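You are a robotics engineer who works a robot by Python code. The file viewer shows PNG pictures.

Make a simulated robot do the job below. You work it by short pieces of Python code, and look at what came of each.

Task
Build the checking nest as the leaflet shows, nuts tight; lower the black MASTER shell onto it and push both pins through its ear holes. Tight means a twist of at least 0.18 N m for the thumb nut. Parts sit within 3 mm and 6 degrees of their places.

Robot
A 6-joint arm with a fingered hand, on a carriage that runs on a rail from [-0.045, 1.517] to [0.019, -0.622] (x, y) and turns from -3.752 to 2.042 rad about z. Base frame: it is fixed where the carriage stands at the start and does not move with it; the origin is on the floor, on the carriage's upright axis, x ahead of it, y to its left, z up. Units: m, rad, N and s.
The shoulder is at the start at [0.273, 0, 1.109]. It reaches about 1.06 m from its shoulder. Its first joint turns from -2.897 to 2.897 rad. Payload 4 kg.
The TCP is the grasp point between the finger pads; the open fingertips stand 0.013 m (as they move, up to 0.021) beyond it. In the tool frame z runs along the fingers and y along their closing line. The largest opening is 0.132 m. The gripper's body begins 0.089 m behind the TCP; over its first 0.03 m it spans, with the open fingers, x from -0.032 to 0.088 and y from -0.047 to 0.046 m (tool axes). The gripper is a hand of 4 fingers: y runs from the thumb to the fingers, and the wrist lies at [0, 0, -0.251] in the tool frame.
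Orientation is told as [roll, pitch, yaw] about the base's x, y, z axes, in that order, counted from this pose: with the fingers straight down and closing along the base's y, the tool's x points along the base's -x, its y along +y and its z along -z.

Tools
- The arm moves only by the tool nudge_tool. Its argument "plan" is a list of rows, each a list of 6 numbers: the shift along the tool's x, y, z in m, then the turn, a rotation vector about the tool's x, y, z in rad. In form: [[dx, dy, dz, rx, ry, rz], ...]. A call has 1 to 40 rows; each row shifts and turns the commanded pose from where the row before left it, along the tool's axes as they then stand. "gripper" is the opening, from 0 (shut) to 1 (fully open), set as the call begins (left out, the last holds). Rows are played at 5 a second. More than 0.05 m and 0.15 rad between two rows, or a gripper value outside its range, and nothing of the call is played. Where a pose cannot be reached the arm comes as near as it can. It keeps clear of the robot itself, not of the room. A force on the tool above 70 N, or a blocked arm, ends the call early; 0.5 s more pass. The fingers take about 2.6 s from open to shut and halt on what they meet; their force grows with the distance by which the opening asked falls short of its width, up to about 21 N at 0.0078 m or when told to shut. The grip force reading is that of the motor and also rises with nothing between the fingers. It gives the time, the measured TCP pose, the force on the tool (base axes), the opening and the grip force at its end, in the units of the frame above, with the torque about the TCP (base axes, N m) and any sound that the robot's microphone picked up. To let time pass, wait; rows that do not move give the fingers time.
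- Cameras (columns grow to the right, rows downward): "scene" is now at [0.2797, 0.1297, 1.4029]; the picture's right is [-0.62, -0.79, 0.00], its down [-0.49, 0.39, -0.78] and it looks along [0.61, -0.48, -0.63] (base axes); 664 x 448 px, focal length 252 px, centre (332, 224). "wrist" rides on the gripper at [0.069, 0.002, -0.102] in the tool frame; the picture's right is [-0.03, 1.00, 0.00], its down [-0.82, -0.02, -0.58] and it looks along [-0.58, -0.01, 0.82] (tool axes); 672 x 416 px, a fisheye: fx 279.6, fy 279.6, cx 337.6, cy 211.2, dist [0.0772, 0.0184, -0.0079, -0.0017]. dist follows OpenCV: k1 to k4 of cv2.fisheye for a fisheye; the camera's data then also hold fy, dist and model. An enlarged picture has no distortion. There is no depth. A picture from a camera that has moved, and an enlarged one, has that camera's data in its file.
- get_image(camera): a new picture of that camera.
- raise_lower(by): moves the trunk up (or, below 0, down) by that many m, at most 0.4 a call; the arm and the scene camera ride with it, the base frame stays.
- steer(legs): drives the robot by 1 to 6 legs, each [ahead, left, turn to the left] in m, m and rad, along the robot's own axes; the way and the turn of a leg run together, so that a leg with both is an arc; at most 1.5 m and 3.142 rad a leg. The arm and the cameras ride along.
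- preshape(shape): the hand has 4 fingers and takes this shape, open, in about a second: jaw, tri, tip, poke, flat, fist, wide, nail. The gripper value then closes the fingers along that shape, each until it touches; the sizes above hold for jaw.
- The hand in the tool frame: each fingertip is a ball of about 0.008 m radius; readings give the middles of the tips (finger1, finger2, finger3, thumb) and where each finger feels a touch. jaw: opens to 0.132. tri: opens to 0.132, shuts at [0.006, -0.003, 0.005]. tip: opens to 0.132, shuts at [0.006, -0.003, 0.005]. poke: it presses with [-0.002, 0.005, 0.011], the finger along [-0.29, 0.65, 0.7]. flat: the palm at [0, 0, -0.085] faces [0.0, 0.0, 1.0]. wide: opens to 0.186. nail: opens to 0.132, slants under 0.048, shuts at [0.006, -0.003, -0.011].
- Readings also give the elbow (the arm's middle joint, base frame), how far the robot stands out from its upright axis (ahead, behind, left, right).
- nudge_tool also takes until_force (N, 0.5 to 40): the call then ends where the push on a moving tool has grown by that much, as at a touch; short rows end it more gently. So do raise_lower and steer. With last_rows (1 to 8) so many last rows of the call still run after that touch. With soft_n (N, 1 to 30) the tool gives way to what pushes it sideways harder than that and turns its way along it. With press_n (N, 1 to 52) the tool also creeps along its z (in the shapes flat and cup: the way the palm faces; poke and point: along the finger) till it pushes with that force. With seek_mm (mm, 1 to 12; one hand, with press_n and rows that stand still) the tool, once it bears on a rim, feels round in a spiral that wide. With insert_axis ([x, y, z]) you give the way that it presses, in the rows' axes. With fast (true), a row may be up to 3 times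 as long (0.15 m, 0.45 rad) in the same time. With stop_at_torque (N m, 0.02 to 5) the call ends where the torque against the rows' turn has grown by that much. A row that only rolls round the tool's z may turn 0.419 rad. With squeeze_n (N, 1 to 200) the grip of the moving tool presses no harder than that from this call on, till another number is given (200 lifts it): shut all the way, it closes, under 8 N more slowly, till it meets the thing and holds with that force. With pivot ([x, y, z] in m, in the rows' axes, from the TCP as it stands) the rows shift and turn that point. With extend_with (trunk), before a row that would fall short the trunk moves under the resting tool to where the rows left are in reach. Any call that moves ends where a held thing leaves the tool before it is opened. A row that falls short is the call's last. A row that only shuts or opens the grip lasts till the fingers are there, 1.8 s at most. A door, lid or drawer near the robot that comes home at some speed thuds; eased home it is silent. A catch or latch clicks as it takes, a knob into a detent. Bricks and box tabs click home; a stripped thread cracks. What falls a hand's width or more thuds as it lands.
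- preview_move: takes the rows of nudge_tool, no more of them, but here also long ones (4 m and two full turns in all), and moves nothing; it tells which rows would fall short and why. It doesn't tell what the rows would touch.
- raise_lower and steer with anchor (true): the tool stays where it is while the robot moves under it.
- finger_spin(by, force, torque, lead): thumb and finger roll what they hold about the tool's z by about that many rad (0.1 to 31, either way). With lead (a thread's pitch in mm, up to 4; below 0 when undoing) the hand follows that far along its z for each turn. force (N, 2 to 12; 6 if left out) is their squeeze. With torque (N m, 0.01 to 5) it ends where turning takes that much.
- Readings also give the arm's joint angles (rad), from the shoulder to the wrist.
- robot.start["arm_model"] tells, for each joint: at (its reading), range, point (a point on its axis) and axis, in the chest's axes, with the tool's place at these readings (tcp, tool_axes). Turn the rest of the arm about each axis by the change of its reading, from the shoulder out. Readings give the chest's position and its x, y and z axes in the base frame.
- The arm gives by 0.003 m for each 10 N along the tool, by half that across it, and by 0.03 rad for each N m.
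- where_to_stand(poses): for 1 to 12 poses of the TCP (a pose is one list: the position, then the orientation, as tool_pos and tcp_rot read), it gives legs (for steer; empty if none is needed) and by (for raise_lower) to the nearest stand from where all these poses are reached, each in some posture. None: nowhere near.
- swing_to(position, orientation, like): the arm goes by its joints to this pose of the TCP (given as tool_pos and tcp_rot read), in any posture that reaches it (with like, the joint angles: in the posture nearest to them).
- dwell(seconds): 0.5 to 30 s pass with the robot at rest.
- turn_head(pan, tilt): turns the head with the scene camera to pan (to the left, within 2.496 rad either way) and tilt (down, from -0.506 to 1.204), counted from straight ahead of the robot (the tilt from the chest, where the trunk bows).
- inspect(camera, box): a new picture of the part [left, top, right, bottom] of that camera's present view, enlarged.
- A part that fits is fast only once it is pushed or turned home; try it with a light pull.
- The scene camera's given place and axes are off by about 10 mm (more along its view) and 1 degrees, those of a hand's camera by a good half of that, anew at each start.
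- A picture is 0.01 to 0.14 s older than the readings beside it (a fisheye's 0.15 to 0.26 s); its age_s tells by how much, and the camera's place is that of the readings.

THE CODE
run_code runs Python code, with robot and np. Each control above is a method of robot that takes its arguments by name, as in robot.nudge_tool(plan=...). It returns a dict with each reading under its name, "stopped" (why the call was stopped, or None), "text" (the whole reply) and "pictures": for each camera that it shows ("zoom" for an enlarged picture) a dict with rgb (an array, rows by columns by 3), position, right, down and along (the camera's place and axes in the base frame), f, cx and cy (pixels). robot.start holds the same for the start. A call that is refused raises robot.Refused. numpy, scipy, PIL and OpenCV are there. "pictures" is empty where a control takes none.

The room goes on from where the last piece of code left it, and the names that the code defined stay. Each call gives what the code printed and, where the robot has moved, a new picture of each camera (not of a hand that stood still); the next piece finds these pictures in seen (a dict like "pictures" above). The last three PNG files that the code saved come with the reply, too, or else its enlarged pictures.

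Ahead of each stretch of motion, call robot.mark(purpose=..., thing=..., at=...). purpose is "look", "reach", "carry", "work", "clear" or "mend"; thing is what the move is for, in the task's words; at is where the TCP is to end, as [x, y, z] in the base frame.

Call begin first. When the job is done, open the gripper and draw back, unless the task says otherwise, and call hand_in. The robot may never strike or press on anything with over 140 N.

Request:
begin()

```text
The code runs in /workdir/runs/start0.
clock: 0.0
tool_pos: [0.1626, -0.3372, 1.2685]
tcp_rot: [0.0, 0.0, 0.001]
contact_force: [0.4, -0.2, -0.4]
torque: [-0.01, -0.01, -0.02]
grip_width: 0.1321
finger_force: 0.0
shape: jaw
fingertips: [[0.0175, 0.0741, 0.0055], [-0.0177, 0.0744, 0.0046], [-0.0177, -0.0743, 0.0051], [0.0181, -0.0741, 0.0051]]
joint angles: [1.885, -0.15, 0.0, 1.864, 0.0, 1.429, 2.827]
elbow: [0.2802, 0.0226, 1.5338]
trunk travel left (down, up): [-0.425, 0.203]
robot x, y, heading: [-0.0031, 0.0001, 0.001]
stands out: [0.373, 0.3, 1.751, 0.856]
chest position: [0.2728, 0.0007, 1.1097]
chest axes: [[1.0, 0.0, 0.0], [0.0, 1.0, 0.0], [0.0, 0.0, 1.0]]
head pan, tilt: [-0.665, 0.679]
at 0 s; pictures: scene, wrist
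```

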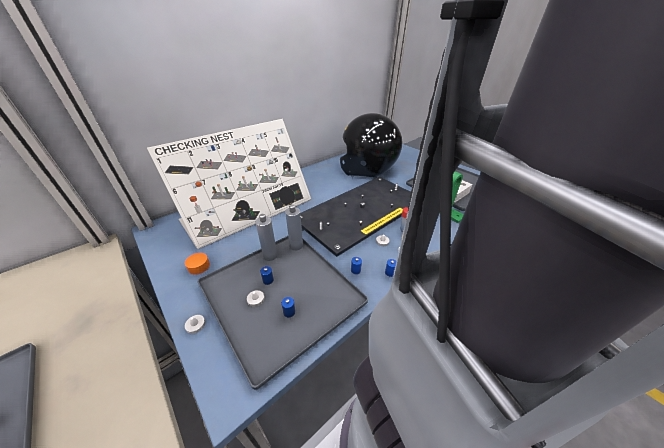

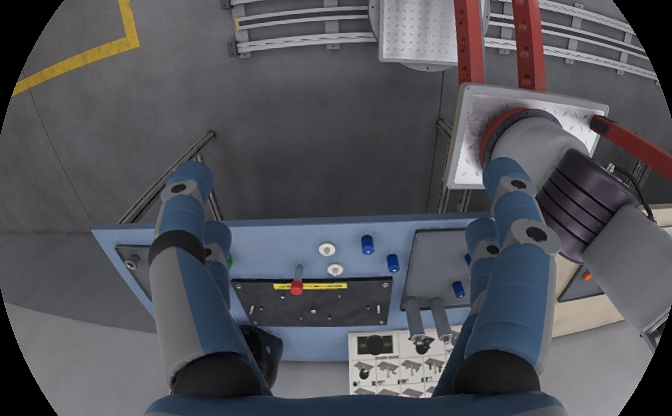

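```python
import json
from PIL import Image
print({k:v for k,v in robot.start.items() if k not in('pictures','text')})
for c,p in robot.start['pictures'].items(): print(c,{k:v for k,v in p.items() if k!='rgb'})
r=robot.inspect(camera='scene',box=[140,110,320,255])
print(r['text'])
Image.fromarray(r['pictures']['zoom']['rgb']).save('leaf.png')
print(r['pictures']['zoom']['rgb'].shape)
```

```text
{'stopped': None, 'clock': 0.0, 'tool_pos': [0.1626, -0.3372, 1.2685], 'tcp_rot': [0.0, 0.0, 0.001], 'contact_force': [0.4, -0.2, -0.4], 'torque': [-0.01, -0.01, -0.02], 'grip_width': 0.1321, 'finger_force': 0.0, 'shape': 'jaw', 'fingertips': [[0.0175, 0.0741, 0.0055], [-0.0177, 0.0744, 0.0046], [-0.0177, -0.0743, 0.0051], [0.0181, -0.0741, 0.0051]], 'joint angles': [1.885, -0.15, 0.0, 1.864, 0.0, 1.429, 2.827], 'elbow': [0.2802, 0.0226, 1.5338], 'trunk travel left (down, up)': [-0.425, 0.203], 'robot x, y, heading': [-0.0031, 0.0001, 0.001], 'stands out': [0.373, 0.3, 1.751, 0.856], 'chest position': [0.2728, 0.0007, 1.1097], 'chest axes': [[1.0, 0.0, 0.0], [0.0, 1.0, 0.0], [0.0, 0.0, 1.0]], 'head pan, tilt': [-0.665, 0.679], 'arm_model': {'at': [1.88478, -0.1508, 0.0, 1.86331, -0.00017, 1.42908, 2.82761], 'range': [[-2.86234, 2.86234], [-1.46608, 2.05949], [0.0, 0.0], [0.03491, 2.56563], [-2.86234, 2.86234], [-2.00713, 2.00713], [-3.00197, 3.00197]], 'point': [[0.0, 0.0, -0.1625], [0.0, 0.0, 0.0], [0.0059, 0.0182, 0.1258], [0.0074, 0.0229, 0.4252], [-0.0311, -0.0957, 0.4479], [-0.1093, -0.3365, 0.4117], [-0.1093, -0.3365, 0.3417]], 'axis': [[0.0, 0.0, -1.0], [0.9511, -0.3089, 0.0], [0.0, 0.0, 0.0], [0.9511, -0.3089, 0.0], [-0.3058, -0.9415, -0.1413], [0.9511, -0.3089, -0.0002], [-0.0002, 0.0001, -1.0]], 'slides': [False, False, False, False, False, False, False], 'tcp': [-0.1093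, -0.3365, 0.1604], 'tool_axes': [[-1.0, 0.0, 0.0002], [0.0, 1.0, 0.0001], [-0.0002, 0.0001, -1.0]]}}
scene {'position': array([0.2797, 0.1297, 1.4029]), 'right': array([-0.6174, -0.7866,  0.    ]), 'down': array([-0.4936,  0.3875, -0.7786]), 'along': array([ 0.6125, -0.4807, -0.6275]), 'f': 252.2, 'cx': 332.0, 'cy': 224.0, 'age_s': 0.079}
wrist {'position': array([ 0.0958, -0.3344,  1.371 ]), 'right': array([0.025 , 0.9997, 0.    ]), 'down': array([ 0.8161, -0.0205,  0.5775]), 'along': array([ 0.5774, -0.0144, -0.8163]), 'f': 279.6, 'cx': 337.6, 'cy': 211.2, 'fy': 279.6, 'dist': array([ 0.0772,  0.0184, -0.0079, -0.0017]), 'model': 'fisheye', 'age_s': 0.152}
3.09 times; it has an f, cx and cy of its own
(448, 664, 3)
at 0 s; pictures: leaf.png
```

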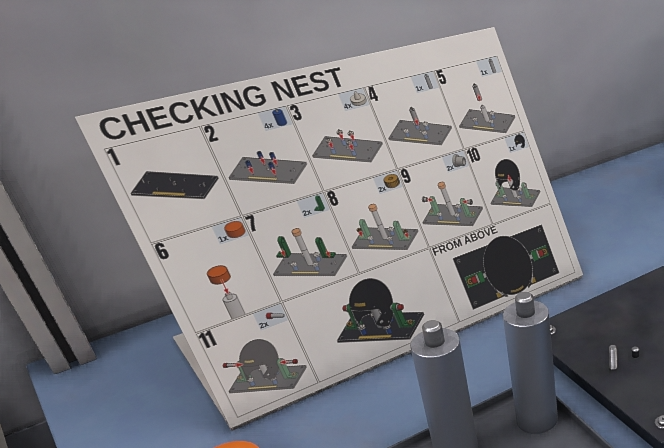

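```python
def zoom(cam,box,name=None):
    r=robot.inspect(camera=cam,box=[float(b) for b in box])
    p=r['pictures']['zoom']
    if name: Image.fromarray(p['rgb']).save(name)
    return p
a=zoom('scene',[160,135,235,185]); b=zoom('scene',[215,125,290,175]); c=zoom('scene',[168,170,243,220]); d=zoom('scene',[225,155,300,205]); e=zoom('scene',[180,195,255,245]); f=zoom('scene',[232,178,307,228])
def cat(ps,name,cols=2):
    ims=[p['rgb'] if isinstance(p,dict) else p for p in ps]
    h=max(i.shape[0] for i in ims); w=max(i.shape[1] for i in ims)
    rows=(len(ims)+cols-1)//cols
    o=np.zeros((rows*h,cols*w,3),np.uint8)
    for k,i in enumerate(ims):
        o[(k//cols)*h:(k//cols)*h+i.shape[0],(k%cols)*w:(k%cols)*w+i.shape[1]]=i
    Image.fromarray(o).save(name)
cat([a,b],'l1.png');cat([c,d],'l2.png');cat([e,f],'l3.png')
```

```text
at 0 s; pictures: l1.png, l2.png, l3.png
```

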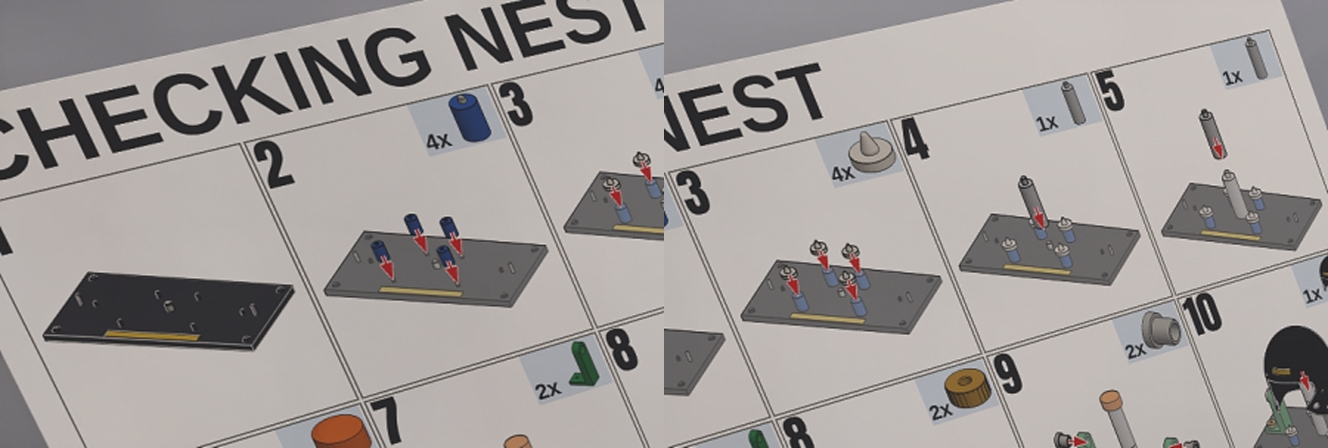

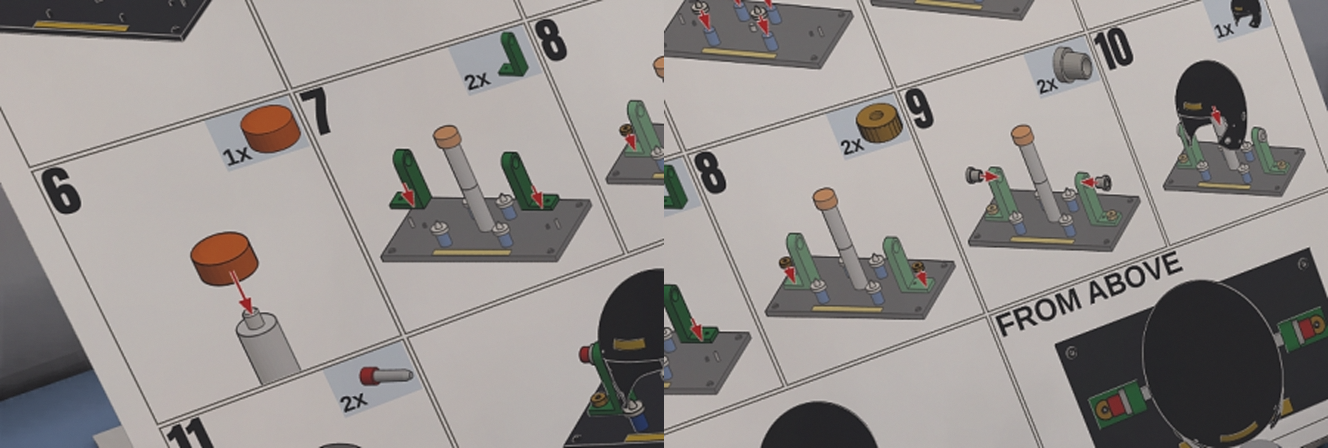

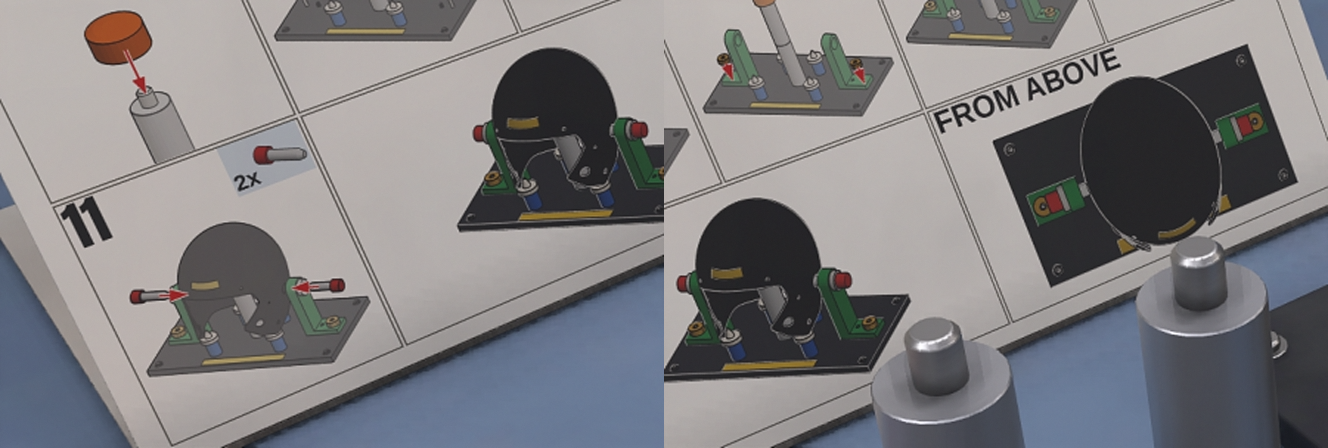

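```python
a=zoom('scene',[170,195,380,337],'t1.png'); b=zoom('scene',[295,160,430,251],'t2.png')
c=zoom('wrist',[90,200,290,350]); d=zoom('wrist',[220,215,420,350]); e=zoom('wrist',[380,215,560,350]); f=zoom('wrist',[500,200,672,350])
cat([c,d,e,f],'t3.png')
print({k:v for k,v in d.items() if k!='rgb'})
```

```text
{'position': array([ 0.0958, -0.3344,  1.371 ]), 'right': array([0.025 , 0.9997, 0.    ]), 'down': array([ 0.8161, -0.0205,  0.5775]), 'along': array([ 0.5774, -0.0144, -0.8163]), 'f': 846.9, 'cx': 399.1, 'cy': 94.6, 'age_s': 0.152}
at 0 s; pictures: t1.png, t2.png, t3.png
```

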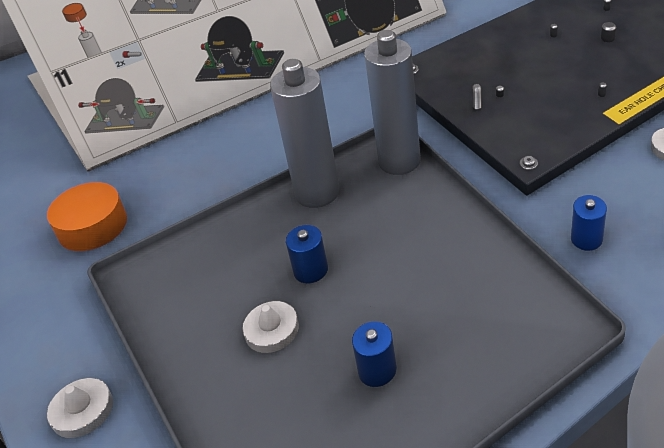

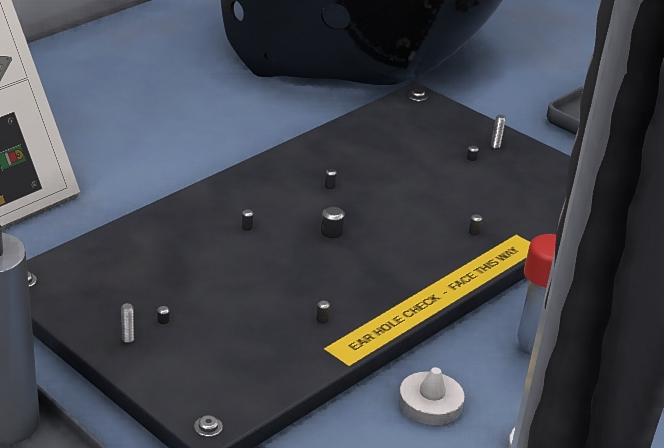

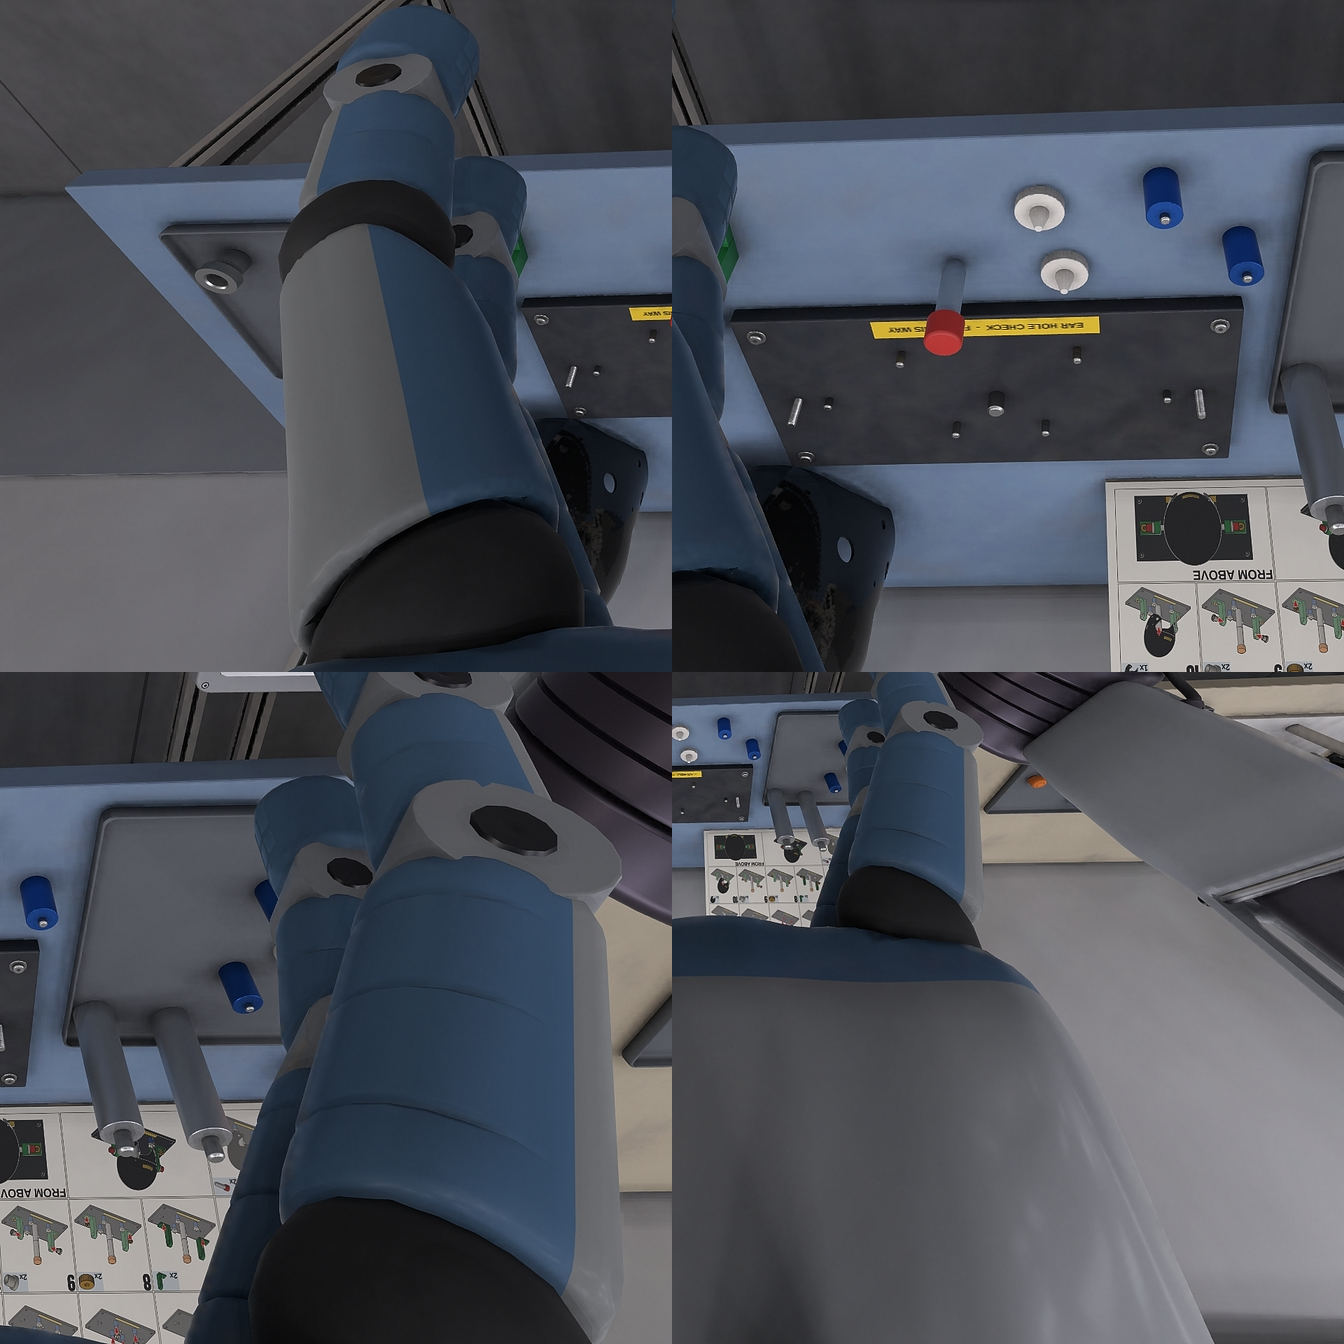

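```python
import cv2
from scipy.spatial.transform import Rotation as Rot
from scipy.optimize import least_squares
np.set_printoptions(precision=4,suppress=True,linewidth=150)
def camR(p): 
    M=np.stack([p['right'],p['down'],p['along']],1).astype(float)
    U,_,Vt=np.linalg.svd(M); return U@Vt
def ray(p,u,v):
    if p.get('model')=='fisheye':
        K=np.array([[p['f'],0,p['cx']],[0,p['fy'],p['cy']],[0,0,1.]])
        x=cv2.fisheye.undistortPoints(np.array([[[u,v]]],float),K,np.array(p['dist'],float))[0,0]
        d=np.array([x[0],x[1],1.])
    else: d=np.array([(u-p['cx'])/p['f'],(v-p['cy'])/p['f'],1.])
    d=camR(p)@d; return np.array(p['position'],float),d/np.linalg.norm(d)
def proj(p,X):
    X=np.atleast_2d(X); c=(X-p['position'])@camR(p)
    if p.get('model')=='fisheye':
        r=np.hypot(c[:,0],c[:,1]); th=np.arctan2(r,c[:,2]); k=p['dist']
        td=th*(1+k[0]*th**2+k[1]*th**4+k[2]*th**6+k[3]*th**8)
        return np.stack([p['cx']+p['f']*td*c[:,0]/r,p['cy']+p['fy']*td*c[:,1]/r],1)
    return np.stack([p['cx']+p['f']*c[:,0]/c[:,2],p['cy']+p['f']*c[:,1]/c[:,2]],1)
def onz(p,u,v,z):
    o,d=ray(p,u,v); return o+d*(z-o[2])/d[2]
def tri(*obs):
    A=np.zeros((3,3));b=np.zeros(3);rs=[]
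    for p,u,v in obs:
        o,d=ray(p,u,v);M=np.eye(3)-np.outer(d,d);A+=M;b+=M@o;rs.append((o,M))
    X=np.linalg.solve(A,b); return X,[round(float(np.linalg.norm(M@(X-o))),4) for o,M in rs]
S0a,S0b,W0d,W0c,W0e=a,b,d,c,e
for n,s,w in [('screw FL',(208,425),(1220-672,326)),('screw BR',(418,95),(806-672,457)),('center top',(333,213),(996-672,410)),('studL top',(127,306),(1203-672,417)),('studR top',(499,117),(792-672,424)),('pegFL',(323,304),(1077-672,360)),('pegFR',(476,217),(900-672,364)),('pegBL',(247,212),(1046-672,433)),('pegBR',(331,172),(956-672,435)),('pad tip',(436,370),(1065-672,291))]:
    print(n,*tri((b,*s),(d,*w)))
print(tri((a,590,202),(d,1247-672,280)))
print(tri((a,386,36),(e,128,1150-672)),tri((a,293,64),(e,216,1156-672)))
print(robot.start['text'])
```

```text
screw FL [ 0.6973 -0.2181  0.8792] [0.0003, 0.0003]
screw BR [ 0.916  -0.6346  0.8654] [0.0023, 0.0023]
center top [ 0.8053 -0.4241  0.8879] [0.0019, 0.0019]
studL top [ 0.7953 -0.2299  0.9038] [0.0005, 0.0005]
studR top [ 0.8175 -0.6209  0.8923] [0.0026, 0.0026]
pegFL [ 0.7321 -0.3453  0.8875] [0.0013, 0.0013]
pegFR [ 0.7401 -0.5073  0.8839] [0.0023, 0.0023]
pegBL [ 0.8488 -0.3784  0.8847] [0.0019, 0.0019]
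pegBR [ 0.8529 -0.4677  0.8827] [0.0018, 0.0018]
pad tip [ 0.6382 -0.3534  0.8896] [0.0012, 0.0012]
(array([ 0.6038, -0.2083,  0.9102]), [0.0003, 0.0003])
(array([ 0.7876, -0.1319,  1.0116]), [0.0002, 0.0002]) (array([ 0.7996, -0.051 ,  1.0119]), [0.0003, 0.0003])
clock: 0.0
tool_pos: [0.1626, -0.3372, 1.2685]
tcp_rot: [0.0, 0.0, 0.001]
contact_force: [0.4, -0.2, -0.4]
torque: [-0.01, -0.01, -0.02]
grip_width: 0.1321
finger_force: 0.0
shape: jaw
fingertips: [[0.0175, 0.0741, 0.0055], [-0.0177, 0.0744, 0.0046], [-0.0177, -0.0743, 0.0051], [0.0181, -0.0741, 0.0051]]
joint angles: [1.885, -0.15, 0.0, 1.864, 0.0, 1.429, 2.827]
elbow: [0.2802, 0.0226, 1.5338]
trunk travel left (down, up): [-0.425, 0.203]
robot x, y, heading: [-0.0031, 0.0001, 0.001]
stands out: [0.373, 0.3, 1.751, 0.856]
chest position: [0.2728, 0.0007, 1.1097]
chest axes: [[1.0, 0.0, 0.0], [0.0, 1.0, 0.0], [0.0, 0.0, 1.0]]
head pan, tilt: [-0.665, 0.679]
at 0 s; pictures: none, as the robot has not moved
```

```python
P={}
def z6(cam,u,v,key=None,k=6.0):
    W,H=(664,448) if cam=='scene' else (672,416)
    w,h=W/k,H/k
    u=min(max(u,w/2),W-w/2); v=min(max(v,h/2),H-h/2)
    p=zoom(cam,[u-w/2,v-h/2,u+w/2,v+h/2]); p['cam']=cam
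    if key: P[key]=p
    return p
ps=[z6('scene',225,295,'s0_a'),z6('scene',290,285,'s0_b'),z6('scene',280,232,'s0_c'),z6('scene',365,215,'s0_d'),z6('scene',365,250,'s0_e'),z6('scene',372,145,'s0_f'),z6('scene',455,195,'s0_g'),z6('scene',205,300,'s0_h',k=4.5)]
cat(ps[:4],'a.png');cat(ps[4:],'b.png')
P['w0_a']=z6('wrist',280,305,k=5);P['w0_b']=z6('wrist',350,305,k=5);P['w0_c']=z6('wrist',350,255,k=5);P['w0_d']=z6('wrist',585,275,k=5)
cat([P['w0_a'],P['w0_b'],P['w0_c'],P['w0_d']],'c.png')
```

```text
at 0 s; pictures: a.png, b.png, c.png
```

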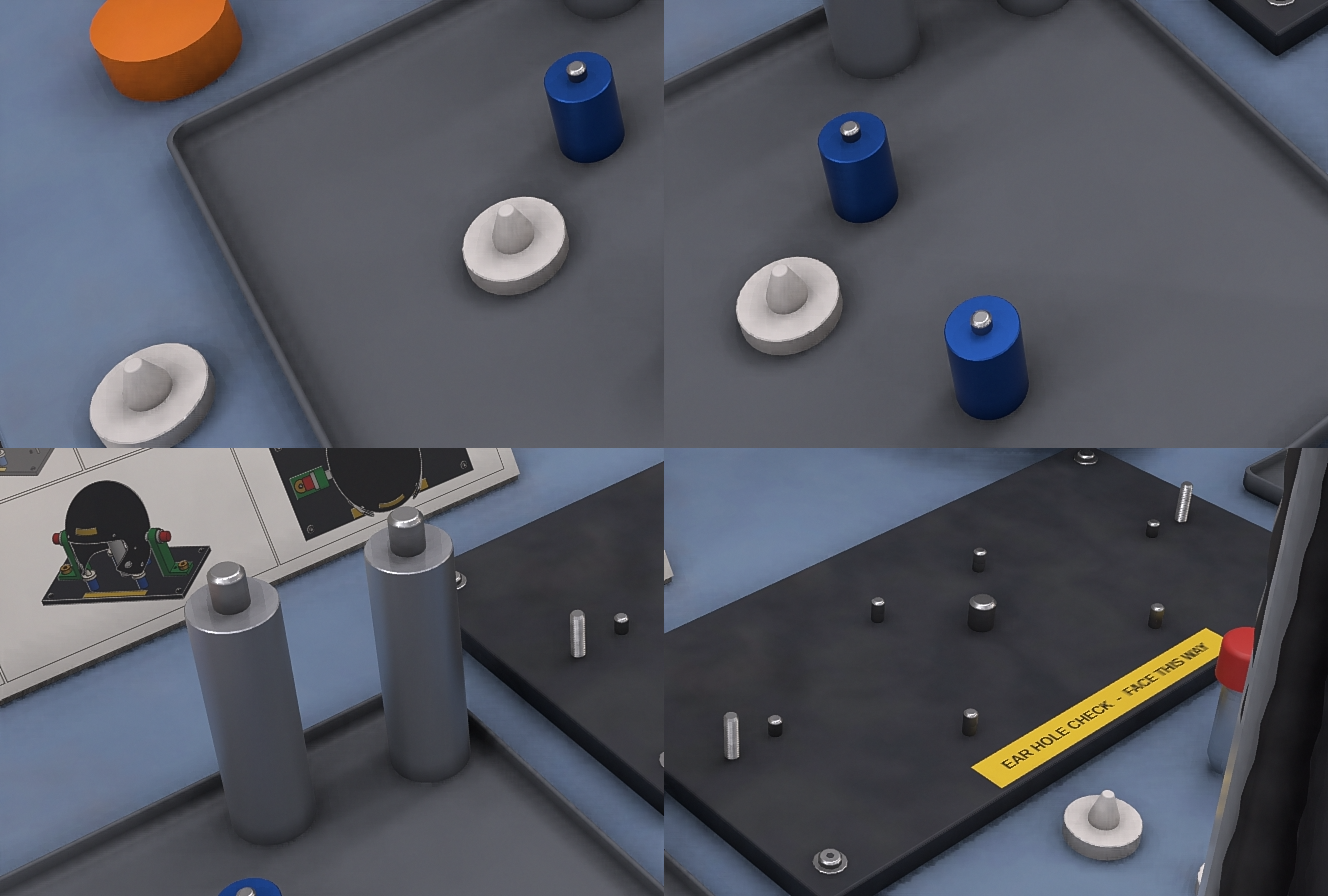

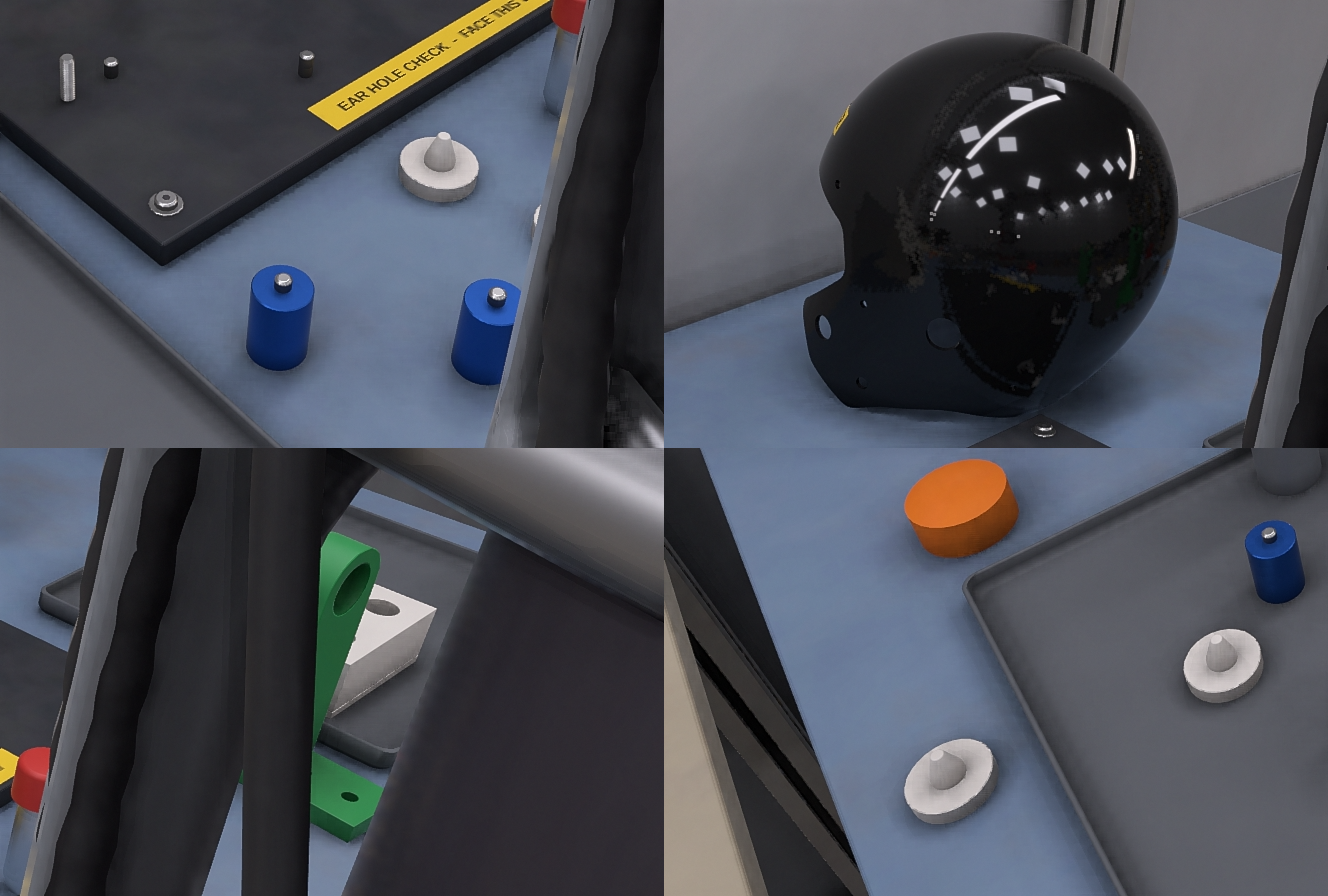

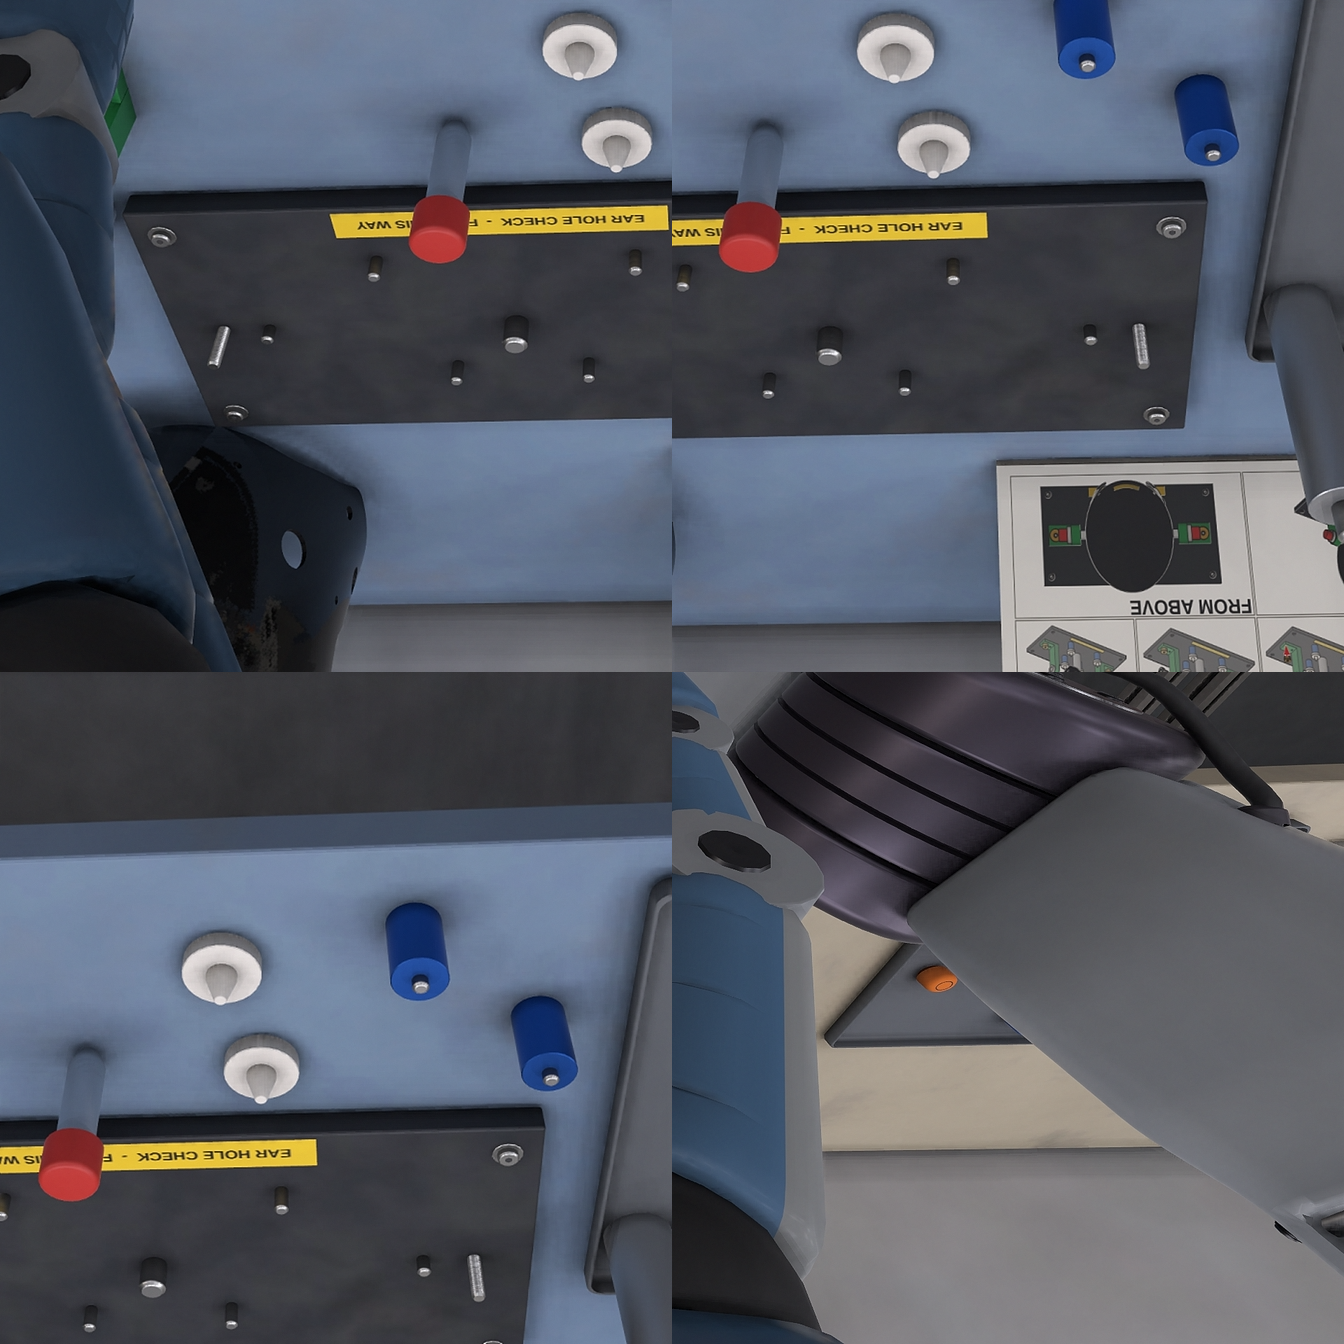

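```python
robot.mark(purpose='reach',thing='checking nest base plate',at=[0.175,-0.737,1.268])
r=robot.steer(legs=[[0.012,-0.40,0]])
print(r['text'])
r=robot.turn_head(pan=-0.2,tilt=0.8)
print(r['text'])
```

```text
clock: 2.6
tool_pos: [0.1731, -0.7293, 1.2698]
tcp_rot: [-0.001, 0.0, -0.004]
contact_force: [0.5, 0.3, 0.4]
torque: [0.0, 0.0, -0.01]
grip_width: 0.1321
finger_force: 0.0
shape: jaw
fingertips: [[0.0175, 0.0741, 0.0055], [-0.0177, 0.0744, 0.0046], [-0.0177, -0.0743, 0.0051], [0.0181, -0.0741, 0.0051]]
joint angles: [1.885, -0.15, 0.0, 1.864, 0.0, 1.429, 2.827]
elbow: [0.2911, -0.3718, 1.5368]
trunk travel left (down, up): [-0.425, 0.203]
robot x, y, heading: [0.0119, -0.3904, -0.008]
stands out: [0.373, 0.3, 2.144, 0.463]
chest position: [0.2854, -0.3937, 1.1089]
chest axes: [[1.0, -0.0043, 0.0], [0.0043, 1.0, 0.0], [0.0, 0.0, 1.0]]
head pan, tilt: [-0.665, 0.679]
clock: 3.9
tool_pos: [0.1737, -0.7306, 1.2692]
tcp_rot: [-0.001, 0.0, -0.006]
contact_force: [0.2, -0.2, 0.3]
torque: [0.01, 0.02, -0.01]
grip_width: 0.1321
finger_force: 0.0
shape: jaw
fingertips: [[0.0175, 0.0741, 0.0055], [-0.0177, 0.0744, 0.0046], [-0.0177, -0.0743, 0.0051], [0.0181, -0.0741, 0.0051]]
joint angles: [1.885, -0.15, 0.0, 1.864, 0.0, 1.429, 2.827]
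elbow: [0.2921, -0.3697, 1.5352]
trunk travel left (down, up): [-0.425, 0.203]
robot x, y, heading: [0.0119, -0.3909, -0.008]
stands out: [0.373, 0.3, 2.145, 0.463]
chest position: [0.2849, -0.3943, 1.1103]
chest axes: [[1.0, -0.0044, 0.0], [0.0044, 1.0, 0.0], [0.0, 0.0, 1.0]]
head pan, tilt: [-0.202, 0.798]
at 4 s; pictures: scene, wrist
```

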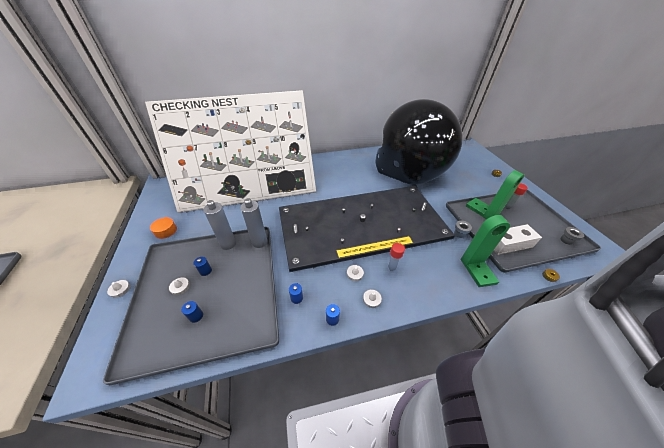

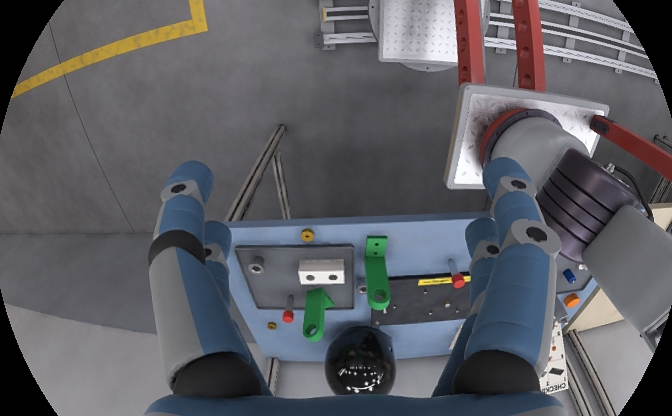

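```python
for c,p in seen.items(): print(c,{k:v for k,v in p.items() if k!='rgb'})
ps=[z6('scene',165,300,'s1_a'),z6('scene',205,235,'s1_b'),z6('scene',335,295,'s1_c'),z6('scene',330,235,'s1_d'),z6('scene',405,220,'s1_e'),z6('scene',495,250,'s1_f'),z6('scene',505,195,'s1_g'),z6('scene',560,250,'s1_h')]
cat(ps[:4],'a.png');cat(ps[4:],'b.png')
P['w1_a']=z6('wrist',285,265,k=5);P['w1_b']=z6('wrist',365,270,k=5);P['w1_c']=z6('wrist',300,315,k=5);P['w1_d']=z6('wrist',425,300,k=5)
cat([P['w1_a'],P['w1_b'],P['w1_c'],P['w1_d']],'c.png')
```

```text
scene {'position': array([ 0.3046, -0.2232,  1.3916]), 'right': array([-0.2051, -0.9787,  0.    ]), 'down': array([-0.701 ,  0.1469, -0.6978]), 'along': array([ 0.683 , -0.1432, -0.7163]), 'f': 252.2, 'cx': 332.0, 'cy': 224.0, 'age_s': 0.09}
wrist {'position': array([ 0.1053, -0.7296,  1.3702]), 'right': array([ 0.0292,  0.9996, -0.0007]), 'down': array([ 0.8153, -0.0234,  0.5786]), 'along': array([ 0.5784, -0.0175, -0.8156]), 'f': 279.6, 'cx': 337.6, 'cy': 211.2, 'fy': 279.6, 'dist': array([ 0.0772,  0.0184, -0.0079, -0.0017]), 'model': 'fisheye', 'age_s': 0.163}
at 4 s; pictures: a.png, b.png, c.png
```

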